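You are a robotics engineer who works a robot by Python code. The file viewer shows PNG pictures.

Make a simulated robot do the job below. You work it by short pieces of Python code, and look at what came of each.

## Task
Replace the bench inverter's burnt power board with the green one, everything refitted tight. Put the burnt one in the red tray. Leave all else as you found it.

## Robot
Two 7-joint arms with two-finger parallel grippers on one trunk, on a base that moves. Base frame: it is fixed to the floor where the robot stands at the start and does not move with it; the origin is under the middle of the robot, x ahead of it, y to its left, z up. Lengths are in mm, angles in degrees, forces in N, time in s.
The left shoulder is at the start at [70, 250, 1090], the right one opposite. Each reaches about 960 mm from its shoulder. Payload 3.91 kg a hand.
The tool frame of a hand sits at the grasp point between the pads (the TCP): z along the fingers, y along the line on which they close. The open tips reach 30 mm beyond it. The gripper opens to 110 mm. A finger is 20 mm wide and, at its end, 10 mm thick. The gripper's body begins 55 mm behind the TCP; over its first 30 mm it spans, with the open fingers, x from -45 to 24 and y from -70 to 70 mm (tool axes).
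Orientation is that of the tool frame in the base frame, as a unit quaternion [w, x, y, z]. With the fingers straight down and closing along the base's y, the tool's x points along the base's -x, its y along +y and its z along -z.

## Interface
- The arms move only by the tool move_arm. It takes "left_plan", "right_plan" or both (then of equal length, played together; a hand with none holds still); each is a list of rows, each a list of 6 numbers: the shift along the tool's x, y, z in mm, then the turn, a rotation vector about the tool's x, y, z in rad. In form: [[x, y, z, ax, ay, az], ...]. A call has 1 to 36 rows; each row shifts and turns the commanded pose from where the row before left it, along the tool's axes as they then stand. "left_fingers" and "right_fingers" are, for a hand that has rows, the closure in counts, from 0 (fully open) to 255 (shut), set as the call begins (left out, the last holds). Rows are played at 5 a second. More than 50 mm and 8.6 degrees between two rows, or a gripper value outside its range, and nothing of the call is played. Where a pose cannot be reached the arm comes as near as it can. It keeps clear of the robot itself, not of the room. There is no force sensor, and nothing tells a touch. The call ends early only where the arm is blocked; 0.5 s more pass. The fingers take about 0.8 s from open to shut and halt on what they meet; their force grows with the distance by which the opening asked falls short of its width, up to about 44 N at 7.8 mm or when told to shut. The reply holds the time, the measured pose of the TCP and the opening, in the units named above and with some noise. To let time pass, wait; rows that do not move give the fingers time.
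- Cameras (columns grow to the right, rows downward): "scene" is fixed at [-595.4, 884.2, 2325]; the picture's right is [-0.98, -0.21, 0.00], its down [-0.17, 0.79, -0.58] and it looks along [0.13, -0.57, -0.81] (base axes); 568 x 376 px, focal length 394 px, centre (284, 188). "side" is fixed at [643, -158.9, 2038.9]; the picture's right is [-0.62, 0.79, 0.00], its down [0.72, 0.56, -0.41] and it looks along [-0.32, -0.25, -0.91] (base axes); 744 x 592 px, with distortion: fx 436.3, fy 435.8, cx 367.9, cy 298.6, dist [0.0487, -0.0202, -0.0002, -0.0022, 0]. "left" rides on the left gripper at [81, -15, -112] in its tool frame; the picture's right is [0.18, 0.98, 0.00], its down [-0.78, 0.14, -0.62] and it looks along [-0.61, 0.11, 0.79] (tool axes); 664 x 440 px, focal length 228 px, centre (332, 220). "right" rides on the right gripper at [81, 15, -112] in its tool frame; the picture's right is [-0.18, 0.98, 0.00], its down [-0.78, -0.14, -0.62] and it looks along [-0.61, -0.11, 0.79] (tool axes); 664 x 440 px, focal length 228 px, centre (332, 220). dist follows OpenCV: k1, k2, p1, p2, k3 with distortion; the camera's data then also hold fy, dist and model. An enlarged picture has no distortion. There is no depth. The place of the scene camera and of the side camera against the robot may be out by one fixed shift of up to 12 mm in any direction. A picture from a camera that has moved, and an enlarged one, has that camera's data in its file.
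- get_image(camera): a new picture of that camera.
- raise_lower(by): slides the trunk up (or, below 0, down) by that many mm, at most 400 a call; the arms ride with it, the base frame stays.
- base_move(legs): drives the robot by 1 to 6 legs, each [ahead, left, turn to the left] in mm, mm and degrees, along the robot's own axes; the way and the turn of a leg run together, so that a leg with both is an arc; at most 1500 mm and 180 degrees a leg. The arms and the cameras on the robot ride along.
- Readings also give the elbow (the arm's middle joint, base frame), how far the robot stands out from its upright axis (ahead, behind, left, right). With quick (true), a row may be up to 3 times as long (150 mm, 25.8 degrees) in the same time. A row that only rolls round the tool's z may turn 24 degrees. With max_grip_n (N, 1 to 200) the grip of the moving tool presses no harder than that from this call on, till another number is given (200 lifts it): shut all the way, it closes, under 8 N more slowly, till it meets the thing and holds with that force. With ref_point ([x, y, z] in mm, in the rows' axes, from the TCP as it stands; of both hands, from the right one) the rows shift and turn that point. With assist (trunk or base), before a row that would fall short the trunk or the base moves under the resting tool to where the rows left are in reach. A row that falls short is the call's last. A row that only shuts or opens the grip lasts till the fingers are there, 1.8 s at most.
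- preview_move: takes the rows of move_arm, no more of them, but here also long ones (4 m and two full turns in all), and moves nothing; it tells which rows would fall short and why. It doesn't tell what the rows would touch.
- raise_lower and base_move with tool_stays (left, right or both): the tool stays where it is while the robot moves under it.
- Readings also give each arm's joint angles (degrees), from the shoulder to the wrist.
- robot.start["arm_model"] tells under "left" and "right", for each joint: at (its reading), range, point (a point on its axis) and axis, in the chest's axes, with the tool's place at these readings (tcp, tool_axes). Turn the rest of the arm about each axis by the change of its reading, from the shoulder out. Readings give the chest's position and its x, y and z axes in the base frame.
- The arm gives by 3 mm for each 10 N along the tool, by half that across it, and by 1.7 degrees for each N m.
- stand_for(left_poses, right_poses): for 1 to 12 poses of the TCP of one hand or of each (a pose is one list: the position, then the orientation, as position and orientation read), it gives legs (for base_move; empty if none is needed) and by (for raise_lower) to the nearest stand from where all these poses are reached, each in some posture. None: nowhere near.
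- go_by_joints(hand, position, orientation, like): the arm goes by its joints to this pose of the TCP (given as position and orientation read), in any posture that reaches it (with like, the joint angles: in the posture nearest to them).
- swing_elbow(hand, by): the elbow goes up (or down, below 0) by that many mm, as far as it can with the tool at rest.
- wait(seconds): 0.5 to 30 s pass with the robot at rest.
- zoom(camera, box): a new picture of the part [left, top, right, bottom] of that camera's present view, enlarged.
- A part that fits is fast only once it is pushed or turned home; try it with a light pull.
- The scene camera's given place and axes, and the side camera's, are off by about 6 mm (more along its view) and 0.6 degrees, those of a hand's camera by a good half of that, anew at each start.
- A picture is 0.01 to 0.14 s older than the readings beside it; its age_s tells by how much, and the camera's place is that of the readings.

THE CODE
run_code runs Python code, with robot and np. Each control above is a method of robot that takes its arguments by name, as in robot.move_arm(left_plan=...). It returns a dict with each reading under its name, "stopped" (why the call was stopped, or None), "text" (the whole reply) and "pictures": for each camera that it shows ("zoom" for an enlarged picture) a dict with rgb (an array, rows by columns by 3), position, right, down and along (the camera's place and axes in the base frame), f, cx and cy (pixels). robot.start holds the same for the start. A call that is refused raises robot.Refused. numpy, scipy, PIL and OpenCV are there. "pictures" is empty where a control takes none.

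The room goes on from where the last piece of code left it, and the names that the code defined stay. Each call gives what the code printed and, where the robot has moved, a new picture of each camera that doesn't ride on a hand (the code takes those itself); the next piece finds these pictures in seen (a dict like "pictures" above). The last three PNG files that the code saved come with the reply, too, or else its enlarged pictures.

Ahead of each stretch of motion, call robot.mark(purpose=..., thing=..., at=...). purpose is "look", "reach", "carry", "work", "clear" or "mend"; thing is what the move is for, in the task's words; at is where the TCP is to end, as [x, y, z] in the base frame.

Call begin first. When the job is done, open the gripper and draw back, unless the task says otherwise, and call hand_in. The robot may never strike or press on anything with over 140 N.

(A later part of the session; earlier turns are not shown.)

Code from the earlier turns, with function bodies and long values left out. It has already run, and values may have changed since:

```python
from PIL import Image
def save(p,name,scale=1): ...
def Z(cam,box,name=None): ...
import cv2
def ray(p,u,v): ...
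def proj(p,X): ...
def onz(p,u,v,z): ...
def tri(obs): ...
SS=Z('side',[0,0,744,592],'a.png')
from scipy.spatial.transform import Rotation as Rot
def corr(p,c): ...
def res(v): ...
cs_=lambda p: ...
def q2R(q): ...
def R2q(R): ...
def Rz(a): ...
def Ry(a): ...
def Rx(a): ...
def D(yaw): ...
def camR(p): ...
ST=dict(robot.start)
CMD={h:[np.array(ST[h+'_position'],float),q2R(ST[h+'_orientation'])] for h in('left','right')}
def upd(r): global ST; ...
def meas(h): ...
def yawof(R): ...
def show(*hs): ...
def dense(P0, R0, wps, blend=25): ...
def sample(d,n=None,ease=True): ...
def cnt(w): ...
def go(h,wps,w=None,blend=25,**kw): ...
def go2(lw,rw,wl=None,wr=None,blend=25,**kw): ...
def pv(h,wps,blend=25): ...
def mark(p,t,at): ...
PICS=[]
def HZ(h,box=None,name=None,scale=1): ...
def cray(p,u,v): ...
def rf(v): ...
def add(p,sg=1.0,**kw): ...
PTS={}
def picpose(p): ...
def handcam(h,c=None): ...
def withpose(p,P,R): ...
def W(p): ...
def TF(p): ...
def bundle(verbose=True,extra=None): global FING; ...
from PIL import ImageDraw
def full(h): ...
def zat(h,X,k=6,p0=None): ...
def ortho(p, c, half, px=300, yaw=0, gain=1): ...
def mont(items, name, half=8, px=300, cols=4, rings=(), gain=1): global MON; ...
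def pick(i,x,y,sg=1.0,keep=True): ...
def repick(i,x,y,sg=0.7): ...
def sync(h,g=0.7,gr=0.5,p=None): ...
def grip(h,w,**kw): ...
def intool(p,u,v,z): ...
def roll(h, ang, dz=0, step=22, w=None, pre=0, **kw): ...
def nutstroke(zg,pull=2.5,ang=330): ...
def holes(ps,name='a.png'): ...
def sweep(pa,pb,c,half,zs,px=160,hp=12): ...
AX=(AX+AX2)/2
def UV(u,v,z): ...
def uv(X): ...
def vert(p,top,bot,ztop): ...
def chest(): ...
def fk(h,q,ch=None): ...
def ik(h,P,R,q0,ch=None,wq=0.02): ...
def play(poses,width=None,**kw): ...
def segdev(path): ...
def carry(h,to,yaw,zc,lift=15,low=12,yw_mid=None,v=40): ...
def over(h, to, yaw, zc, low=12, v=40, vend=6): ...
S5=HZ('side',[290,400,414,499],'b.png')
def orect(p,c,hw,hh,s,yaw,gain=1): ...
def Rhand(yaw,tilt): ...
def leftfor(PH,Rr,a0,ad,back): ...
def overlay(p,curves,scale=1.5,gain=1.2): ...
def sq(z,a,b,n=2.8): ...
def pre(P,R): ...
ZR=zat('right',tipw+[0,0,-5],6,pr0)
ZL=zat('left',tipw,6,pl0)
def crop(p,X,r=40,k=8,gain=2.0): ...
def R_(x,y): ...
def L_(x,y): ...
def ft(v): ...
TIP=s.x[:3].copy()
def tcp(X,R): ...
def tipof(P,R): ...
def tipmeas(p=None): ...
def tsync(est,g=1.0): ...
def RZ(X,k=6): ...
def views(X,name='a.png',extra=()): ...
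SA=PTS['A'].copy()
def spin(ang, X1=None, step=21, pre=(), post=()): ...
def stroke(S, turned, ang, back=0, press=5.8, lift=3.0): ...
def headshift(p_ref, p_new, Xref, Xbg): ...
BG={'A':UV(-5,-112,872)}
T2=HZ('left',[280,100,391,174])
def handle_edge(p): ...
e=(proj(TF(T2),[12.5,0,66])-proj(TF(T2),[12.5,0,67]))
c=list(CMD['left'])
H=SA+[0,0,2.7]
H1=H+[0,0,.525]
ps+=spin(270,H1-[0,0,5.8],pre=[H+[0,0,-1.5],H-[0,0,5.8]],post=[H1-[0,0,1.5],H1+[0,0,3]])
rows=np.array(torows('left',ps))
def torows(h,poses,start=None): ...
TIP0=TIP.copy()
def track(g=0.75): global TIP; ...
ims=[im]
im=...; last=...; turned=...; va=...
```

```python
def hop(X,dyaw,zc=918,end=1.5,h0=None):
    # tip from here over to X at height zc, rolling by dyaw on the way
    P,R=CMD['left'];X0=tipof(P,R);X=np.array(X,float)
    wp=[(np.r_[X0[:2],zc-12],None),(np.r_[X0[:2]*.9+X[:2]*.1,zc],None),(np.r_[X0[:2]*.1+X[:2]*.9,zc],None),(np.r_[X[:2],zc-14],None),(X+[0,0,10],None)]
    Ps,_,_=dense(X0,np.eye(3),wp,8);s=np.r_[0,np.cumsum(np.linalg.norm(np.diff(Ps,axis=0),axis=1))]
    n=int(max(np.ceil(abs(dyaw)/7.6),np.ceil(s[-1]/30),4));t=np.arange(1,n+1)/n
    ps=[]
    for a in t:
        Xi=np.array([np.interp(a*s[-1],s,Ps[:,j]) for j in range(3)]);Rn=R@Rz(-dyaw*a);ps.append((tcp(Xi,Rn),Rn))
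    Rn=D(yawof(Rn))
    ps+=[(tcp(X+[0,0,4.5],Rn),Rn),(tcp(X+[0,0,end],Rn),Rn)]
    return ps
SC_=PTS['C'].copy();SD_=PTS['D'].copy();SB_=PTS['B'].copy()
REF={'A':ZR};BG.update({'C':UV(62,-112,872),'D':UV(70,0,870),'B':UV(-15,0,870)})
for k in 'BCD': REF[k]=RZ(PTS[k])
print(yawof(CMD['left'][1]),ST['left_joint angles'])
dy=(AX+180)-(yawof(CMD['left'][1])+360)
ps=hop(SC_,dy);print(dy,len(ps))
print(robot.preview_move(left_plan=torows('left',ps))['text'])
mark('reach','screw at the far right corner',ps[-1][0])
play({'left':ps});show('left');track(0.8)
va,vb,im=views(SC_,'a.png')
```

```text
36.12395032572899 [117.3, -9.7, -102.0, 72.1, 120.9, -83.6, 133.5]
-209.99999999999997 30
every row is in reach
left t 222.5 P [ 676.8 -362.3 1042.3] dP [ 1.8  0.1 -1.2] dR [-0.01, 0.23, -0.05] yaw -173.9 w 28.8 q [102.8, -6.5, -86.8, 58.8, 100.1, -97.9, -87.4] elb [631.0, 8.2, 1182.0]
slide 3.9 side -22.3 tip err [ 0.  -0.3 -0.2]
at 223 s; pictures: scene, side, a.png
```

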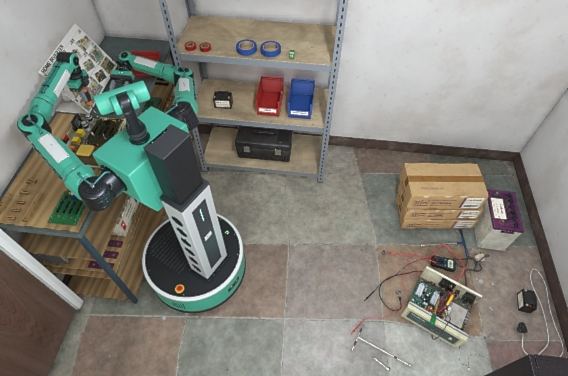

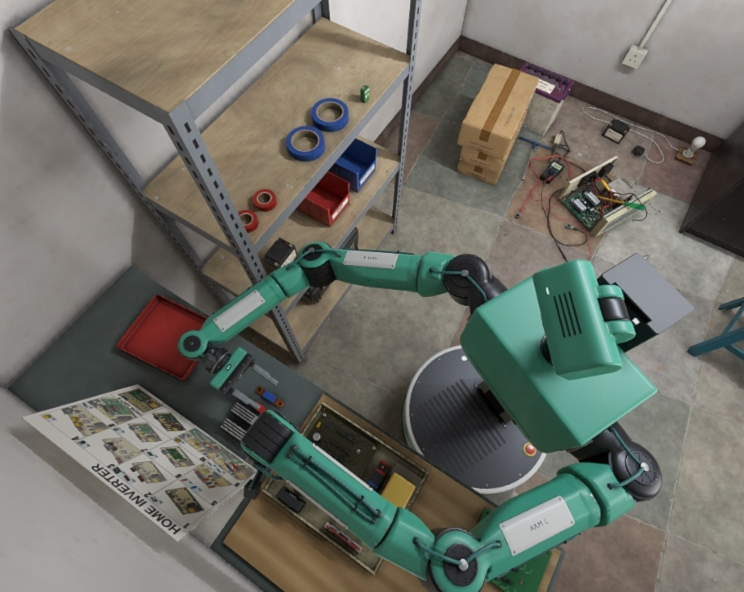

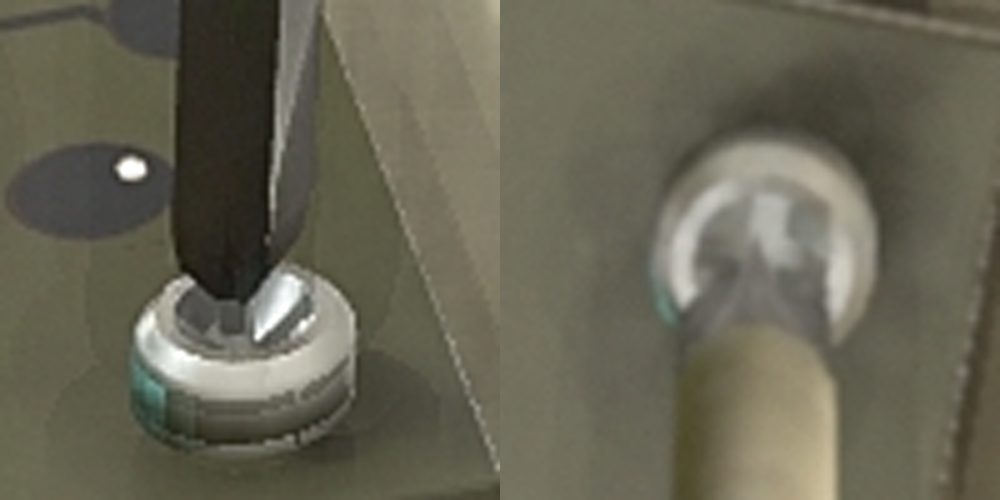

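```python
PITCH=0.75
def unscrew(k,S,angs):
    t=0;last=0;ims=[]
    mark('work','screw '+{'A':'at the near right corner','B':'at the near left corner','C':'at the far right corner','D':'at the far left corner'}[k],tcp(S,CMD['left'][1]))
    for i,a in enumerate(angs):
        t=stroke(S,t,a,back=270 if i else 0,press=5.6);track(0.5)
        va,vb,im=views(S+[0,0,2],'a.png');ims.append(im)
        hs=headshift(REF[k],va,S,BG[k]);print(t,hs,ST['left_joint angles'][6])
        if abs(hs[0]-last-a/360*0.73)>0.3 or hs[1]<0.55: break
        last=hs[0]
    Image.fromarray(np.hstack(ims)).resize((250*len(ims),250)).save('b.png');return t
turned=unscrew('C',SC_,[235,270,270,270,270,295])
```

```text
slide 3.8 side -19.8 tip err [1.2 0.3 0.2]
235 (0.02, 0.87, 1.0) 144.9
at 226 s; pictures: scene, side, a.png, b.png
```

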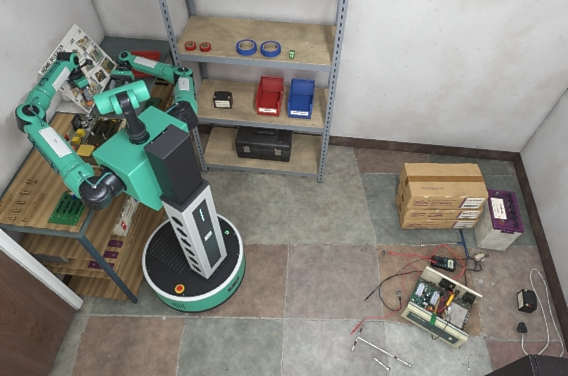

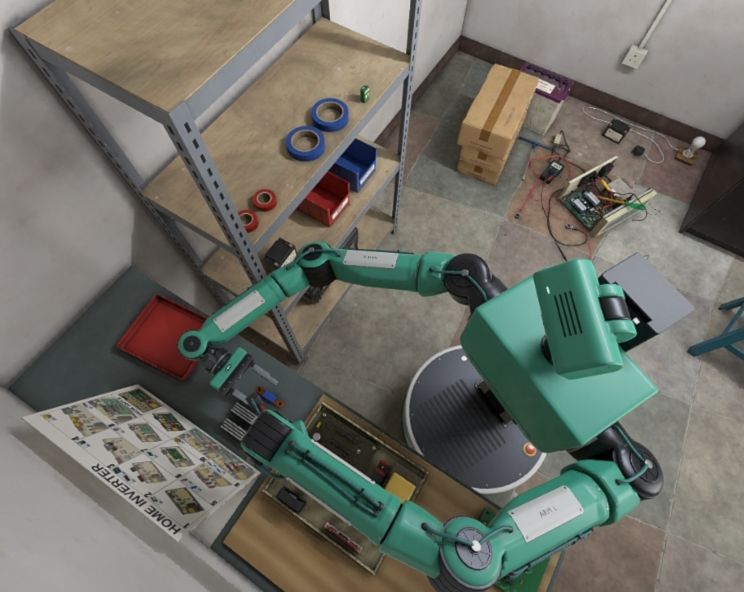

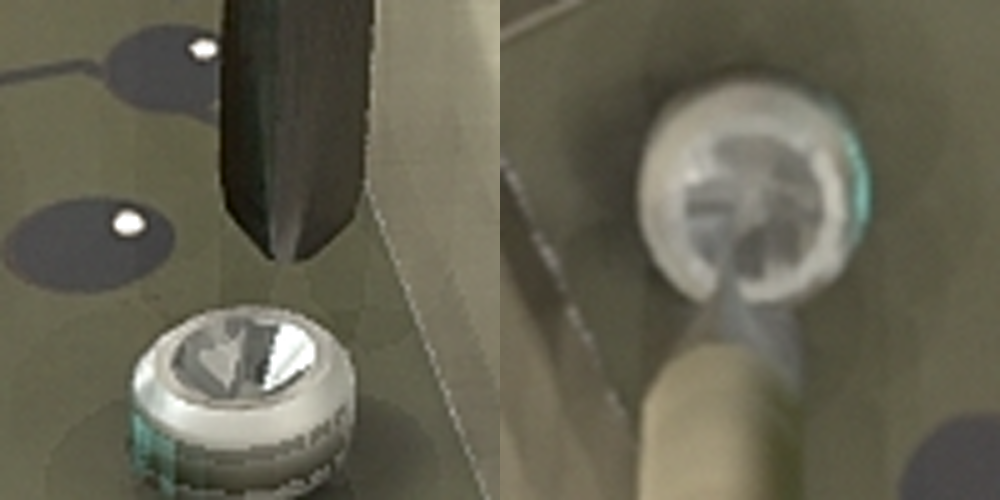

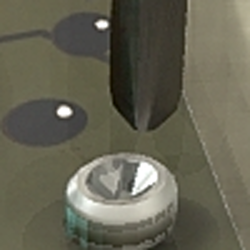

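```python
from scipy.ndimage import map_coordinates
def bgshift(p_ref,p_new,X,r=35,s=12):
    u,v=np.round(proj(W(p_ref),X)).astype(int);t=cv2.GaussianBlur(p_ref['rgb'][v-r:v+r,u-r:u+r].astype(np.float32).mean(2),(0,0),.8)
    g=cv2.GaussianBlur(p_new['rgb'].astype(np.float32).mean(2),(0,0),.8)
    du,dv=int(round(p_new['cx']-p_ref['cx'])),int(round(p_new['cy']-p_ref['cy']));v0,u0=v+dv-r-s,u+du-r-s
    m=cv2.matchTemplate(g[v0:v+dv+r+s,u0:u+du+r+s],t,cv2.TM_CCOEFF_NORMED);m=cv2.resize(m,None,fx=5,fy=5,interpolation=cv2.INTER_CUBIC)
    _,mx,_,l=cv2.minMaxLoc(m);return np.array([u0+(l[0]-2)/5-(u-r)-(p_new['cx']-p_ref['cx']),v0+(l[1]-2)/5-(v-r)-(p_new['cy']-p_ref['cy'])])
def rimz(k,p,S,zs=np.arange(-1,7,.05)):
    sh=bgshift(REF[k],p,BG[k]);g=p['rgb'].astype(np.float32).mean(2);w=W(p)
    t=np.linspace(0,2*np.pi,90,endpoint=False);ci=np.stack([np.cos(t),np.sin(t),0*t],1);best=(-1e9,)
    for du in np.arange(-2,2.1,.5):
      for z in zs:
        f=lambda r:(lambda q:map_coordinates(g,[q[:,1]-.5,q[:,0]-.5],order=1))(proj(w,S+[0,0,z]+ci*r)+sh+[du,0])
        sc=np.sqrt(np.abs(f(3.15)-f(2.6))).mean()+.7*np.sqrt(np.abs(f(3.35)-f(3.9))).mean()
        if sc>best[0]: best=(sc,z,du)
    return round(best[1],2),round(float(best[0]),1),best[2]
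rp=[p for p in PICS if p['cam']=='right' and p['t']>171.5 and p['f']>1300]
for p in rp:
    for k,S in(('A',SA),('C',SC_)):
        u,v=proj(W(p),S)
        if abs(u-332)<40 and abs(v-220)<40: print(p['t'],k,rimz(k,p,S))
```

```text
172.4 A (np.float64(0.05), 16.3, np.float64(0.5))
173.3 A (np.float64(0.05), 11.5, np.float64(0.0))
174.8 A (np.float64(0.1), 12.7, np.float64(0.5))
178.1 A (np.float64(0.5), 13.2, np.float64(0.0))
181.6 A (np.float64(0.5), 16.7, np.float64(0.0))
185.3 A (np.float64(1.1), 18.1, np.float64(0.5))
191.5 A (np.float64(1.6), 17.8, np.float64(0.0))
197.7 A (np.float64(2.25), 17.7, np.float64(0.0))
203.9 A (np.float64(2.85), 17.6, np.float64(0.0))
210.1 A (np.float64(3.45), 17.6, np.float64(1.5))
216.3 A (np.float64(3.2), 18.0, np.float64(1.0))
216.3 C (np.float64(-0.35), 11.5, np.float64(0.0))
222.5 C (np.float64(-0.3), 8.7, np.float64(0.0))
226.1 C (np.float64(-0.05), 11.2, np.float64(0.0))
at 226 s; pictures: none, as the robot has not moved
```

```python
PITCH=0.76
NAME={'A':'screw at the near right corner','B':'screw at the near left corner','C':'screw at the far right corner','D':'screw at the far left corner'}
def unscrew(k,S,angs,t=0):
    ims=[];z0=rimz(k,REF[k],S,np.arange(-1.2,1.2,.05))[0]
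    mark('work',NAME[k],tcp(S,CMD['left'][1]))
    for a in angs:
        t=stroke(S,t,a,back=270 if t else 0,press=5.6);track(0.5)
        va,vb,im=views(S+[0,0,2],'a.png');ims.append(im)
        hs=rimz(k,va,S);ex=min(t/360*0.8-0.22,3.3);print(t,'rise %.2f expected %.2f'%(hs[0]-z0,ex),hs[1:],ST['left_joint angles'][6])
        if abs(hs[0]-z0-ex)>0.4: break
    Image.fromarray(np.hstack(ims)).resize((250*len(ims),250)).save('b.png');return t
turned=unscrew('C',SC_,[270,270,270,270,293],235)
```

```text
slide 3.8 side -19.9 tip err [ 1.6 -0.  -0.4]
505 rise 0.90 expected 0.90 (11.9, np.float64(0.0)) 145.3
slide 4.0 side -19.9 tip err [-1.  -0.6  0.2]
775 rise 1.50 expected 1.50 (11.1, np.float64(0.0)) 145.8
slide 4.0 side -19.9 tip err [ 0.3  2.1 -0.5]
1045 rise 2.15 expected 2.10 (10.5, np.float64(0.5)) 145.8
slide 4.0 side -19.2 tip err [-0.9 -2.1 -0.3]
1315 rise 2.65 expected 2.70 (10.9, np.float64(0.0)) 145.7
slide 3.7 side -20.7 tip err [-0.9  0.8  0.6]
1608 rise 3.30 expected 3.30 (11.2, np.float64(0.0)) 168.9
at 258 s; pictures: scene, side, a.png, b.png
```

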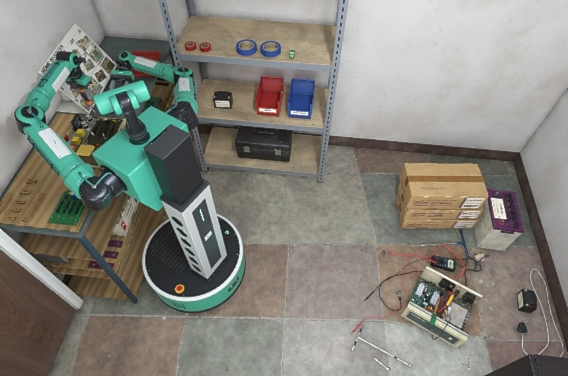

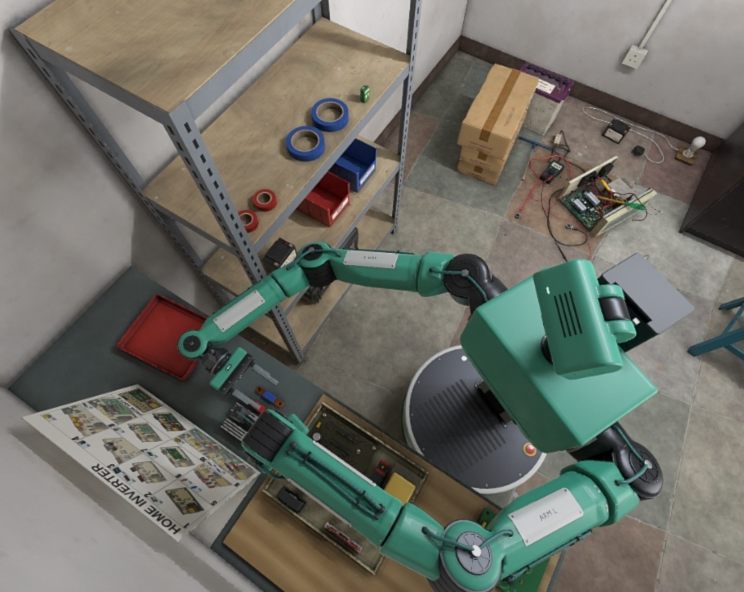

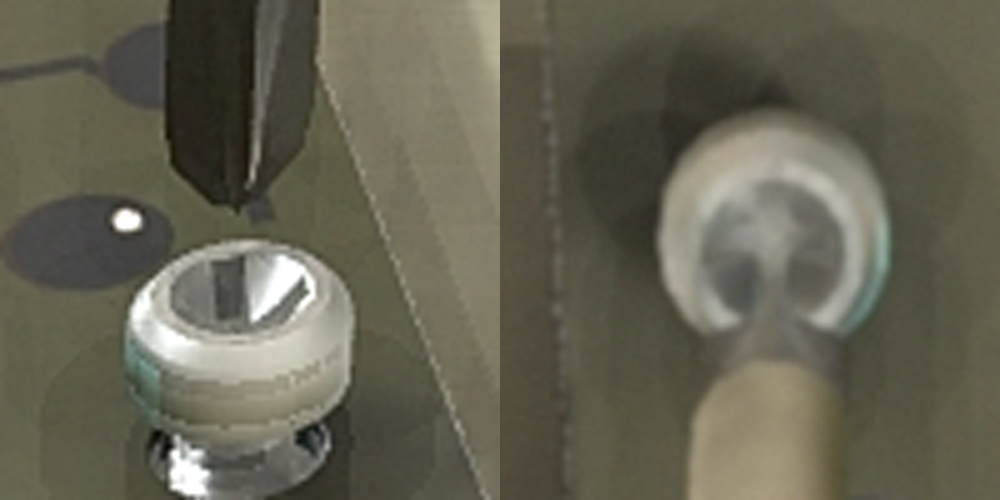

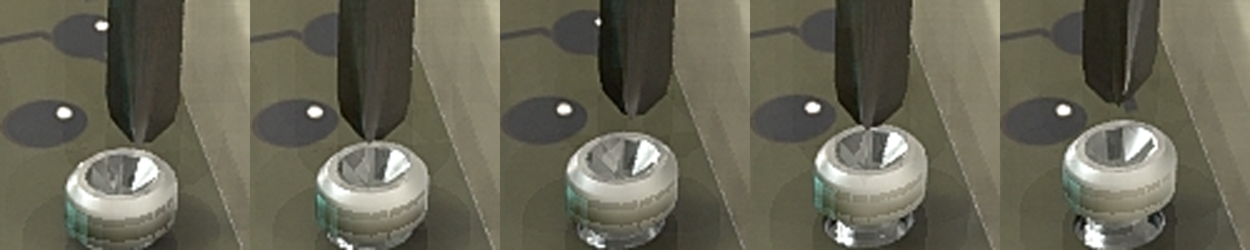

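```python
turned=stroke(SC_,turned,75,back=90,press=5.4);track(0.5)
va,vb,im=views(SC_+[0,0,2],'a.png');print(turned,rimz('C',va,SC_),'z0',rimz('C',REF['C'],SC_,np.arange(-1.2,1.2,.05)))
```

```text
slide 3.7 side -20.4 tip err [1.7 0.2 0.4]
1683 (np.float64(3.0), 11.3, np.float64(1.5)) z0 (np.float64(-0.35), 11.5, np.float64(0.0))
at 261 s; pictures: scene, side, a.png
```

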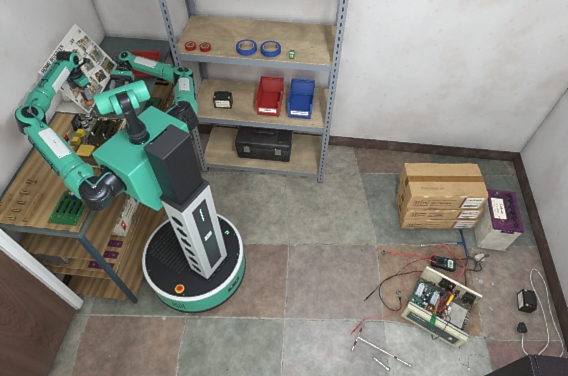

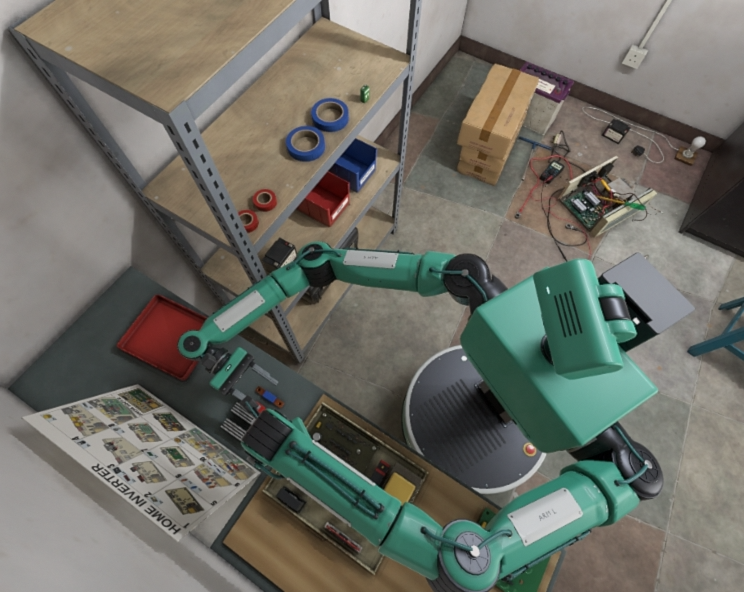

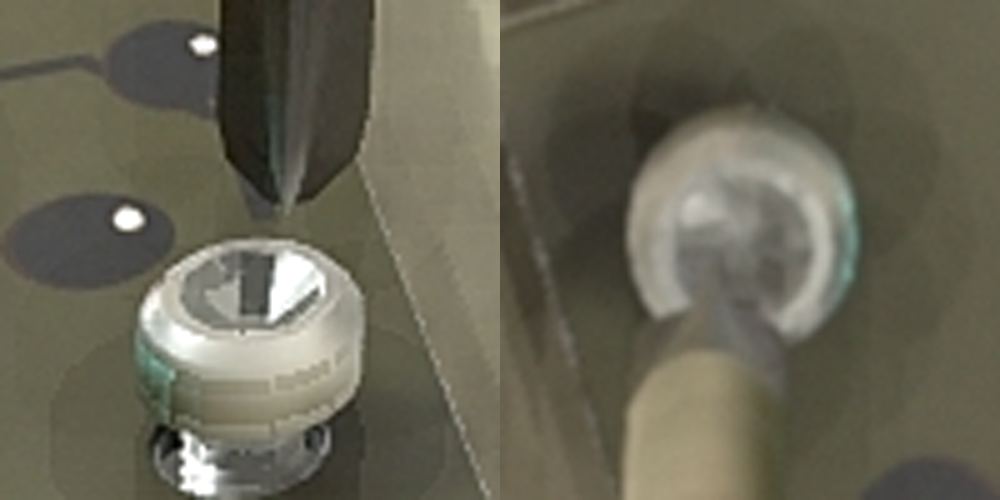

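```python
y=yawof(CMD['left'][1]);dy=(AX+90)-(y+360);print(y,dy)
def hop2(X,dy,k):
    # part of the wind-back is a pure roll as the tip rises clear
    P,R=CMD['left'];X0=tipof(P,R);c=list(CMD['left'])
    ps=hop(X,dy)
    print(len(ps))
    mark('reach',NAME[k],ps[-1][0]);play({'left':ps});show('left');track(0.8)
    return views(X,'a.png')
va,vb,im=hop2(SD_,dy,'D')
```

```text
69.12395032572903 -333.00000000000006
46
left t 270.4 P [ 659.3 -210.2 1043. ] dP [ 1.3  0.5 -0.7] dR [0.08, 0.09, 0.36] yaw 96.5 w 28.8 q [99.7, 16.2, -81.4, 92.1, 99.7, -100.8, -165.8] elb [682.9, 157.6, 1161.6]
slide 3.4 side -21.1 tip err [0.8 0.2 0. ]
at 270 s; pictures: scene, side, a.png
```

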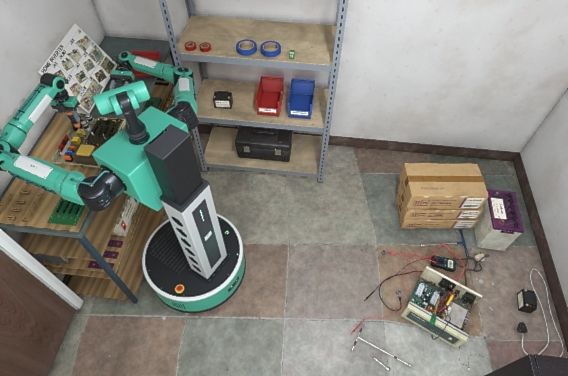

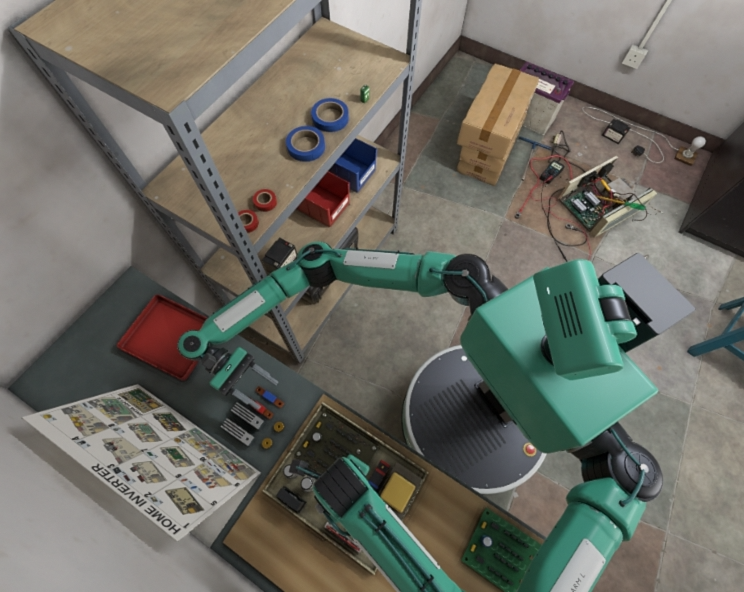

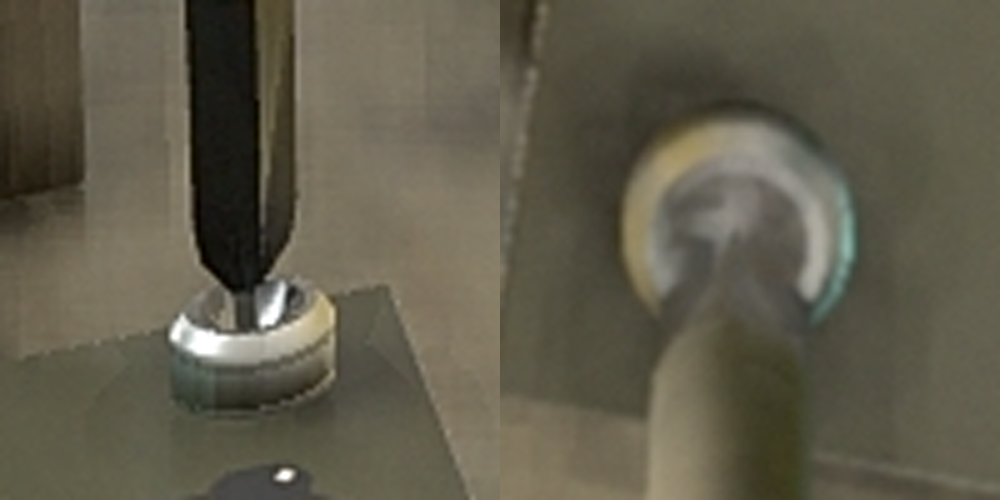

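```python
BG['D']=UV(62,-12,868)
turned=unscrew('D',SD_,[315,270,270,270,270,288])
```

```text
slide 3.2 side -20.5 tip err [-1.2  1.  -0.5]
315 rise 0.50 expected 0.48 (8.1, np.float64(-2.0)) 141.7
slide 3.2 side -20.4 tip err [-1.3 -0.8  0.5]
585 rise 1.35 expected 1.08 (9.8, np.float64(0.0)) 142.7
slide 3.3 side -20.4 tip err [ 0.7 -1.1  0.3]
855 rise 1.55 expected 1.68 (9.8, np.float64(-1.5)) 143.2
slide 3.3 side -20.2 tip err [ 0.1  0.3 -0.5]
1125 rise 2.25 expected 2.28 (9.0, np.float64(-1.5)) 143.7
slide 3.3 side -20.1 tip err [-0.3  0.8 -0.3]
1395 rise 2.95 expected 2.88 (9.9, np.float64(-2.0)) 143.7
slide 3.5 side -21.1 tip err [-0.4 -1.1  1. ]
1683 rise 3.25 expected 3.30 (9.6, np.float64(-1.5)) 162.3
at 306 s; pictures: scene, side, a.png, b.png
```

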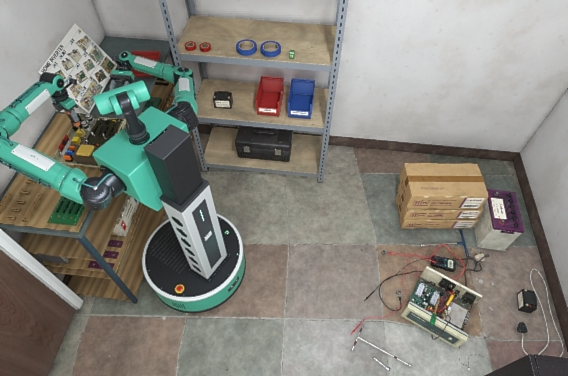

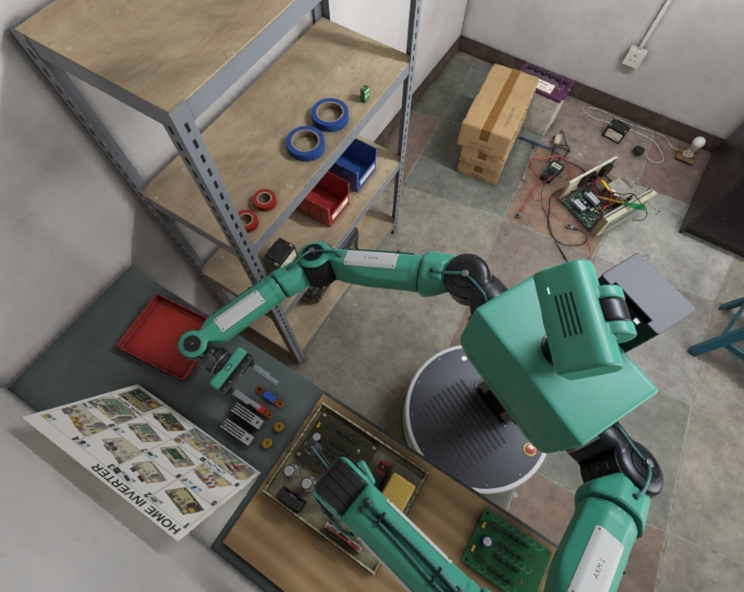

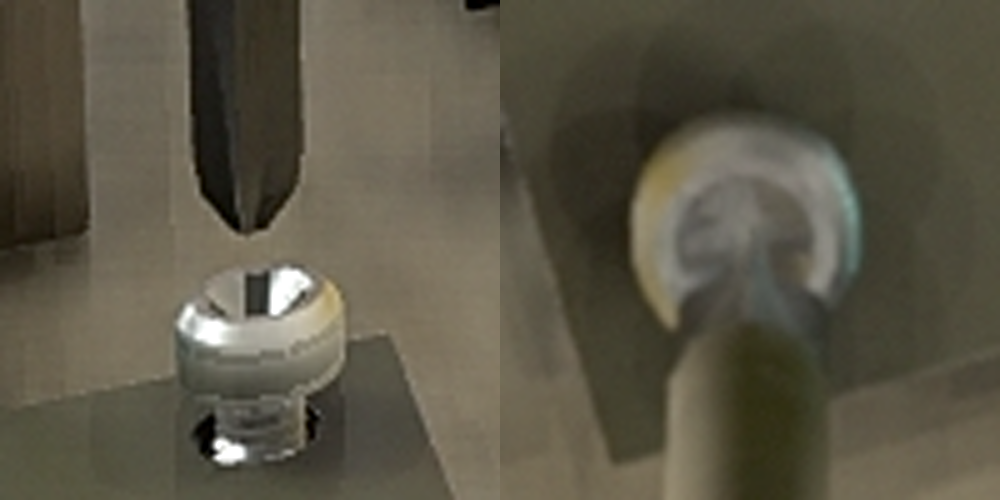

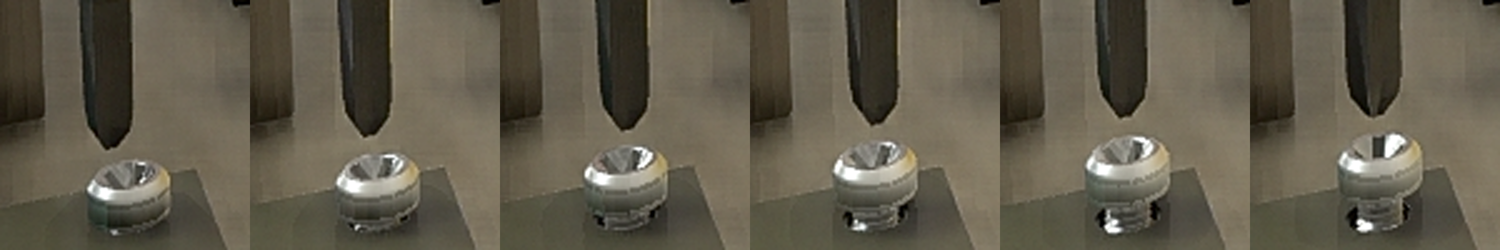

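```python
y=yawof(CMD['left'][1]);dy=(AX+90)-(y+360);print(y,dy)
ps=hop(SB_,dy,zc=900)
mark('reach',NAME['B'],ps[-1][0]);play({'left':ps});show('left');track(0.8)
va,vb,im=views(SB_,'a.png')
```

```text
69.12395032572897 -333.0
left t 316.5 P [ 547.8 -221.3 1043.7] dP [ 1.3  1.3 -0.1] dR [-0.01, 0.16, 0.04] yaw 96.2 w 28.8 q [101.1, 11.4, -80.3, 103.5, 103.4, -98.7, -149.6] elb [678.1, 124.3, 1175.1]
slide 3.9 side -22.7 tip err [0.3 0.2 0.3]
at 317 s; pictures: scene, side, a.png
```

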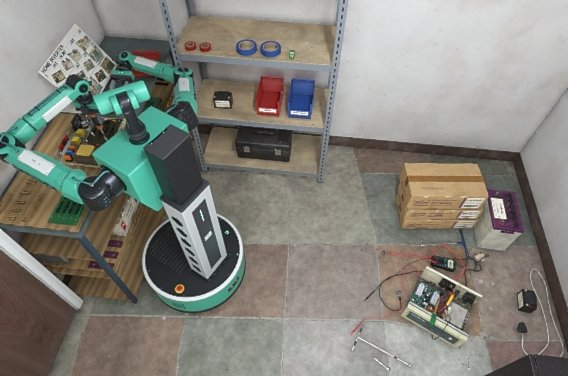

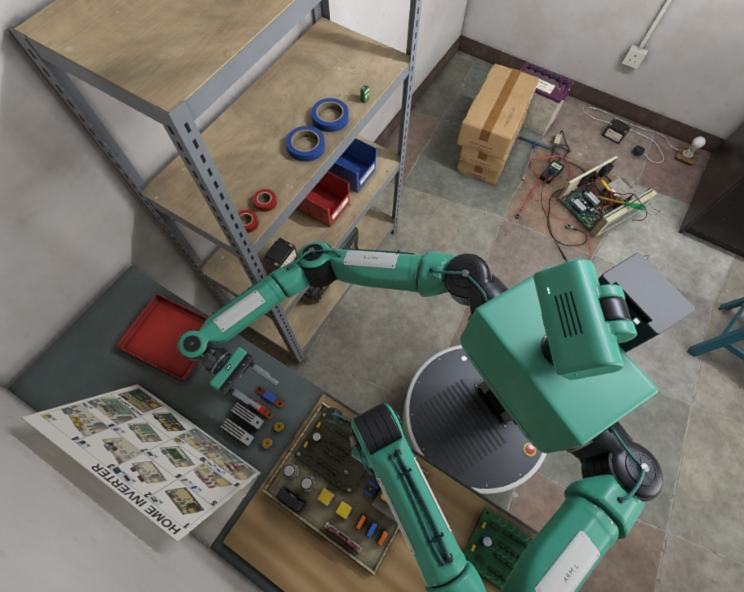

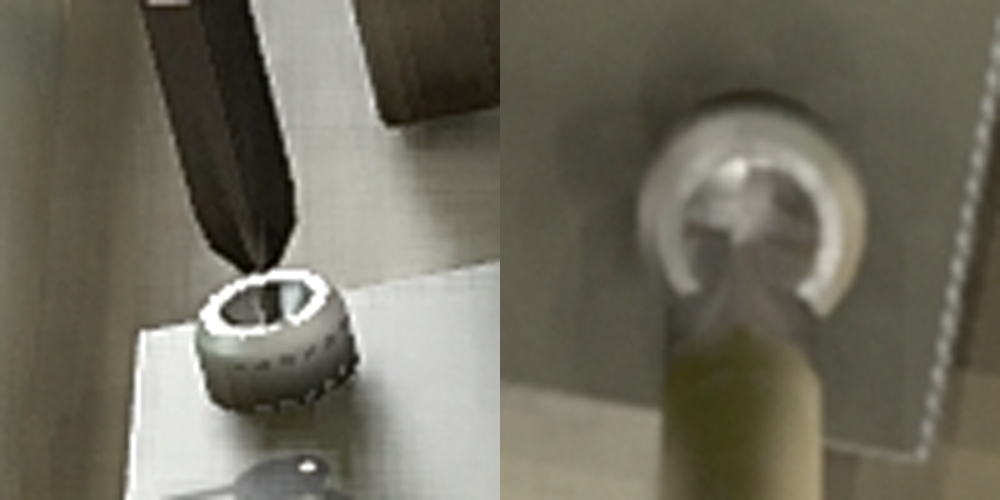

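```python
BG['B']=UV(-12,-18,868)
turned=unscrew('B',SB_,[300,270,270,270,270,292])
```

```text
slide 4.1 side -20.2 tip err [-0.3 -0.5 -1. ]
300 rise 0.65 expected 0.45 (18.6, np.float64(0.0)) 136.0
slide 4.2 side -19.2 tip err [0.5 0.7 0.2]
570 rise 1.20 expected 1.05 (18.3, np.float64(0.0)) 137.0
slide 4.2 side -20.3 tip err [-0.6  0.1 -0.6]
840 rise 1.90 expected 1.65 (18.6, np.float64(0.0)) 138.3
slide 4.3 side -15.2 tip err [1.3 0.8 0.3]
1110 rise 2.45 expected 2.25 (18.9, np.float64(0.0)) 139.4
slide 4.3 side -18.2 tip err [-0.  -1.6 -0.2]
1380 rise 3.15 expected 2.85 (19.1, np.float64(0.0)) 141.2
slide 4.4 side -22.1 tip err [-1.5  1.  -0. ]
1672 rise 3.30 expected 3.30 (18.8, np.float64(-0.5)) 161.8
at 352 s; pictures: scene, side, a.png, b.png
```

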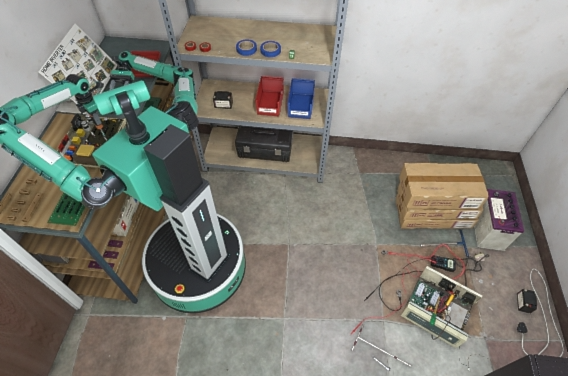

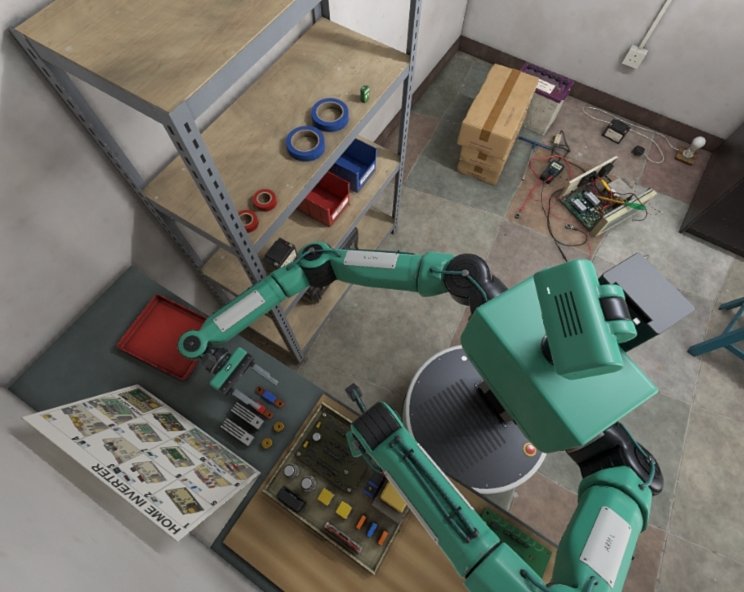

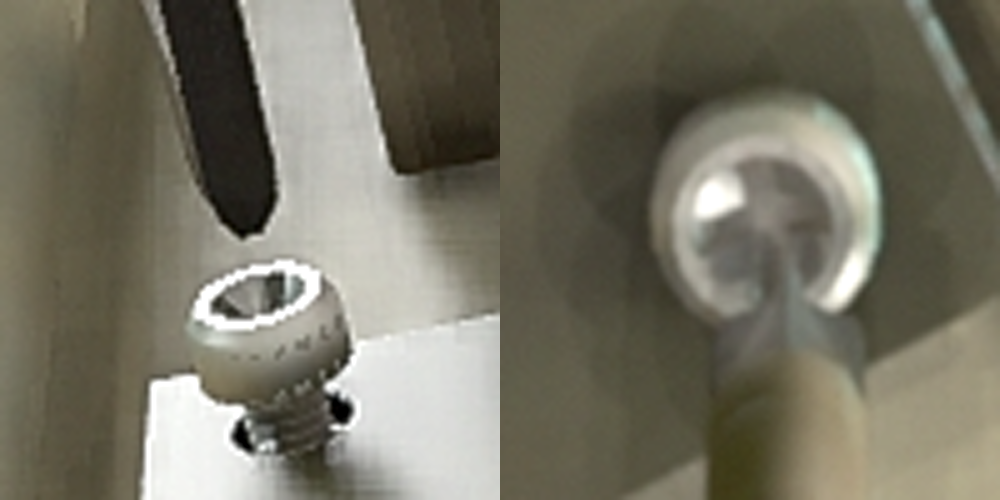

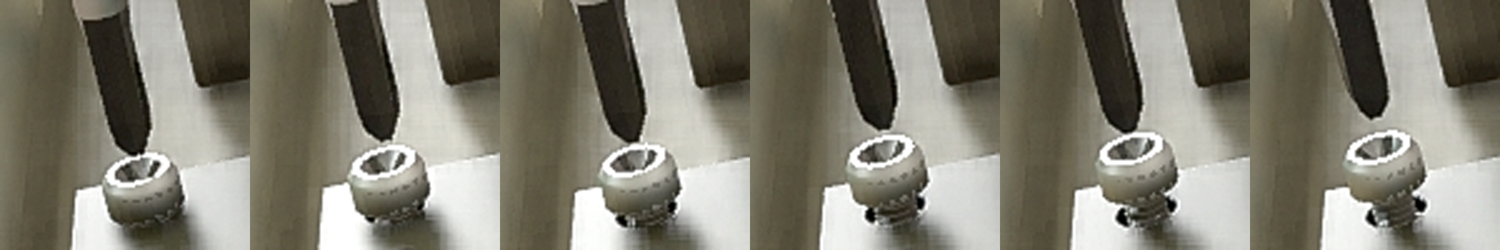

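```python
def show3(nm,obs):
    X,e=tri([(W(p),u,v) for p,u,v in obs]);print(nm,uv(X),e);return X
show3('wall top corner NR outer',[(ZR,341/1.5,540/1.5),(ZL,724/1.5,180/1.5),(S5,193,14)])
show3('side wall top end',[(ZR,386/1.5,585/1.5),(ZL,700/1.5,138/1.5)])
show3('board corner',[(ZR,466/1.5,487/1.5),(ZL,581/1.5,241/1.5)])
show3('yellow top corner',[(ZR,656/1.5,348/1.5),(ZL,352/1.5,281/1.5)])
def grid(p,c,half,px,gain=1.5):
    im=Image.fromarray(ortho(p,UV(*c),half,px,AX,gain));dr=ImageDraw.Draw(im);s=px/2/half
    for a in range(int(np.ceil((c[0]-half)/10))*10,int(c[0]+half)+1,10): y=px/2-(a-c[0])*s;dr.line([0,y,10,y],fill='cyan');dr.text((12,y-5),str(a),fill='cyan')
    for a in range(int(np.ceil((c[1]-half)/10))*10,int(c[1]+half)+1,10): x=px/2-(a-c[1])*s;dr.line([x,0,x,10],fill='cyan');dr.text((x-10,12),str(a),fill='cyan')
    return im
grid(S5,(28,-48,872),110,1100).save('a.png')
```

```text
wall top corner NR outer [ -51.7 -148.1  873.4] [0.1 0.3 0.2]
side wall top end [ -47.3 -151.1  867.1] [0.2 0.2]
board corner [ -36.4 -133.3  867.8] [0. 0.]
yellow top corner [  -6.9 -119.6  875.8] [0.2 0.2]
at 352 s; pictures: a.png
```

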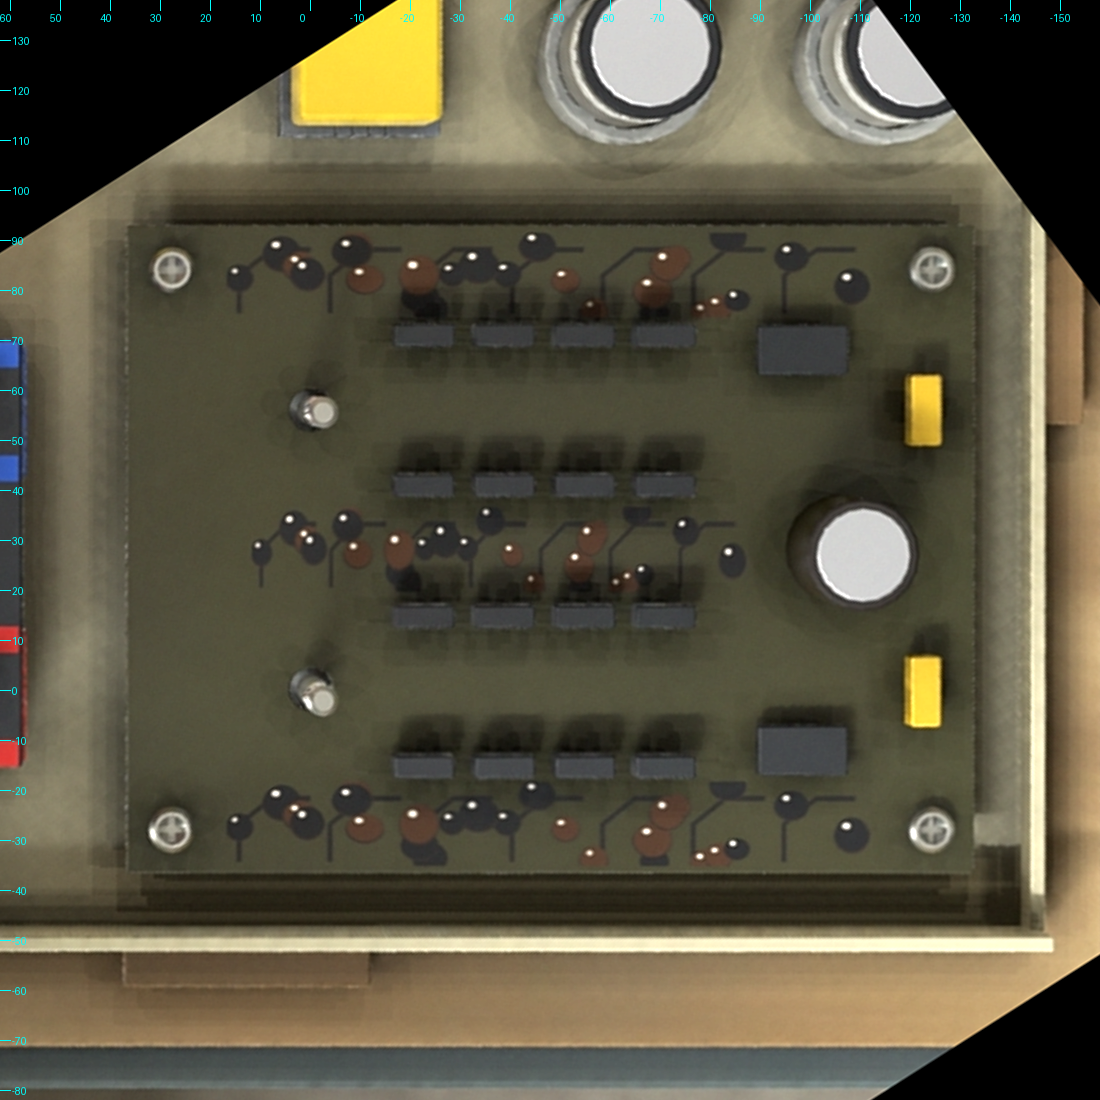

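```python
print('stool',onz(W(SS),690,352,0),onz(W(SS),718,306,400))
bp=np.array(ST['robot x, y, heading']);print(bp)
B1=np.array([141.0,-10,0]);B2=np.array([142.0,10,0]);TURN2=23.3
c,C=chest();ch3=(B2+Rz(TURN2)@(c-B1),Rz(TURN2)@C)
def pre2(P,R): return B1+Rz(-TURN2)@(np.array(P)-B2),Rz(-TURN2)@R
for k,(P,R) in dict(k1=(PTS['k1']+[0,0,30],D(AX)),k4=(PTS['k4']+[0,0,30],D(AX)),k4h=(PTS['k4']+[0,0,100],D(AX)),gcap=(PTS['gcap']+[0,0,10],D(AX)),tray=(np.array([643,-792,890.]),D(-172)),A=(SA+[0,0,30],D(AX)),B=(SB_+[0,0,30],D(AX))).items():
    q,e=ik('right',P,R,[85,30,-80,90,90,-95,100],ch3);print(k,q,round(e,1),fk('right',q,ch3)[2][3])
LP=(np.array([520,450,1100.]),D(90));q,e=ik('left',*LP,[100,70,-80,125,110,-100,100],ch3);print(q,e,fk('left',q,ch3)[2][3])
LPp=pre2(*LP);RPp=pre2(SD_+[0,0,110],D(AX));print(LPp[0],yawof(LPp[1]),RPp[0],yawof(RPp[1]))
Pl,Rl=CMD['left'];lw=[(Pl+[0,0,30],None,15),(Pl+[0,15,95],None,35),(LPp[0]*0.6+Pl*0.4+[0,0,65],None),LPp]
P,R=CMD['right'];rw=[(P+[-10,5,40],Rhand(-72,62)),RPp]
psl=sample(dense(*CMD['left'],lw,12));psr=[tuple(CMD['right'])]*3+sample(dense(*CMD['right'],rw,12));n=max(len(psl),len(psr));print(len(psl),len(psr))
psl+= [psl[-1]]*(n-len(psl));psr+=[psr[-1]]*(n-len(psr))
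print(np.array([np.r_[uv(tipof(*a)),uv(b[0])] for a,b in zip(psl,psr)]))
print(robot.preview_move(left_plan=torows('left',psl),right_plan=torows('right',psr))['text'])
```

```text
stool [-807.4  648.1   -0. ] [-778.8  501.2  400. ]
[140.9  -9.9 -20.2]
k1 [ 85.5   4.3 -85.9  81.3  84.9 -93.   73.7] 0.0 [ 623.2 -224.6 1064.7]
k4 [ 86.2 -13.5 -86.6  61.6  84.7 -92.   71.9] 0.0 [ 600.7 -102.4 1070.4]
k4h [ 91.8 -13.9 -82.9  60.9  88.2 -96.7  71.8] 0.0 [ 600.4 -100.  1109. ]
gcap [ 84.5   8.9 -85.6 111.5  86.2 -95.3  99.3] 0.0 [ 622.3 -256.2 1057.8]
tray [ 81.1  83.4 -81.9  56.9  89.6 -88.8 148.7] 0.0 [ 311.3 -627.  1087.7]
A [ 81.9  85.7 -82.1 129.4  89.4 -90.2  40.7] 0.0 [ 295.7 -630.2 1090.8]
B [ 81.5  63.8 -81.1 136.6  88.3 -93.6  69.5] 0.0 [ 435.7 -575.2 1069.2]
[ 108.3   79.7  -76.7  119.8  109.7 -115.   131.7] 0.00360160137715997 [ 259.2  657.3 1127.7]
[ 662.2  244.6 1100. ] 66.69999999999999 [ 528.2 -416.9  981.7] -17.176049674271013
18 18
[[ -28.8   28.6  886.    14.  -285.4  945. ]
 [ -28.7   28.7  900.    14.  -285.4  945. ]
 [ -28.4   31.7  921.8   14.  -285.4  945. ]
 [ -27.6   39.1  953.8   11.9 -284.1  953.8]
 [ -20.5   60.9  973.3    8.2 -281.7  969.7]
 [  -7.1   95.9  973.5    3.7 -277.4  982.2]
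 [   6.3  131.   973.6   -2.2 -268.5  984.7]
 [  19.7  166.1  973.8   -8.7 -258.   984.4]
 [  33.1  201.2  974.   -15.2 -247.5  984.1]
 [  46.5  236.3  974.1  -21.7 -237.1  983.8]
 [  59.9  271.3  974.3  -28.2 -226.6  983.5]
 [  73.1  306.4  972.6  -34.7 -216.1  983.2]
 [  85.7  340.8  964.3  -41.2 -205.6  982.9]
 [  98.4  375.1  955.9  -47.7 -195.2  982.6]
 [ 111.   409.5  947.5  -54.2 -184.7  982.3]
 [ 123.6  443.9  939.1  -60.7 -174.2  982. ]
 [ 133.   469.7  932.8  -65.6 -166.3  981.8]
 [ 136.8  480.   930.2  -67.5 -163.2  981.7]]
every row is in reach
at 352 s; pictures: scene, side
```

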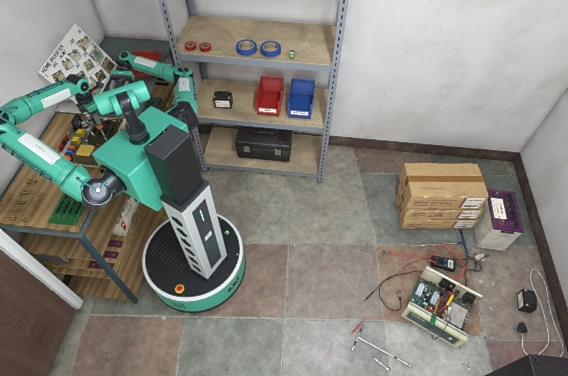

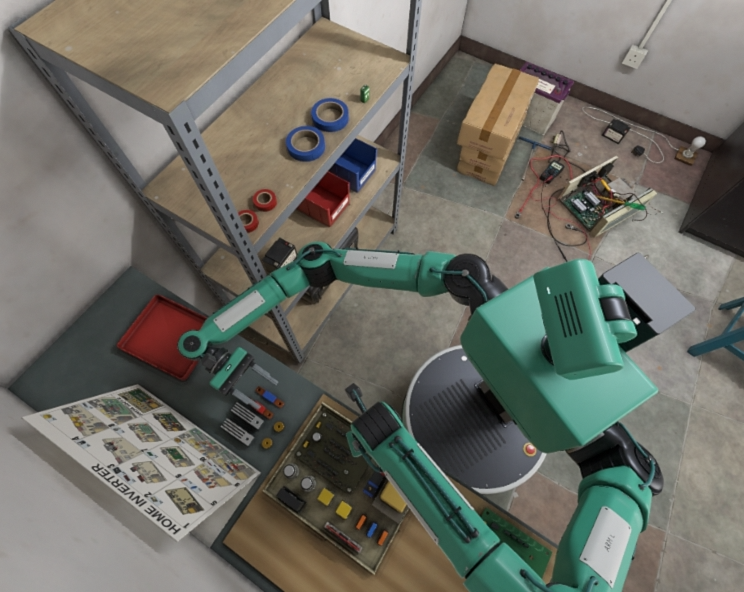

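```python
TURN2=21.3
LPp=pre2(*LP);RPp=pre2(SD_+[0,0,100],D(AX))
lw=[(Pl+[0,0,30],None,15),(Pl+[0,15,95],None,35),(LPp[0]*0.6+Pl*0.4+[0,0,55],None),LPp]
rw=[(P+[-10,5,40],Rhand(-72,62)),RPp]
psl=sample(dense(*CMD['left'],lw,12));psr=[tuple(CMD['right'])]*3+sample(dense(*CMD['right'],rw,12))
mark('reach',NAME['D'],RPp[0])
play({'left':psl,'right':psr},{'right':17})
mark('reach',NAME['D'],SD_+[0,0,100])
r=upd(robot.base_move(legs=[[-2,20,TURN2]]));print(ST['robot x, y, heading'],r['stopped'])
for h in CMD: CMD[h]=list(picpose(full(h)))
show()
p0=full('right');save(p0,'b.png',1.5)
LOOSE={k:S+[0,0,3.3] for k,S in zip('ABCD',(SA,SB_,SC_,SD_))}
its=[(zat('right',LOOSE[k],p0=p0),k,LOOSE[k],7) for k in 'BD']+[(zat('right',PTS[k],p0=p0),k,PTS[k],7) for k in('sr','sb')]
mont(its,'a.png')
```

```text
[140.7, 10.3, 1.2] None
left t 358.7 P [ 520.1  451.7 1099.7] dP [ 0.7  0.9 -0.6] dR [0.03, -0.01, -0.04] yaw 90.2 w 28.8 q [138.4, 82.9, -107.8, 121.2, 111.6, -112.6, 130.7] elb [242.8, 657.1, 1142.5]
right t 358.7 P [ 660.6 -209.7  970.1] dP [ 0.9 -0.6 -0.6] dR [-0.13, -0.01, 0.0] yaw 6.3 w 17.1 q [86.2, 51.1, -74.8, 115.4, 93.0, -101.9, 59.3] elb [487.2, -531.8, 1084.4]
at 359 s; pictures: scene, side, b.png, a.png
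```

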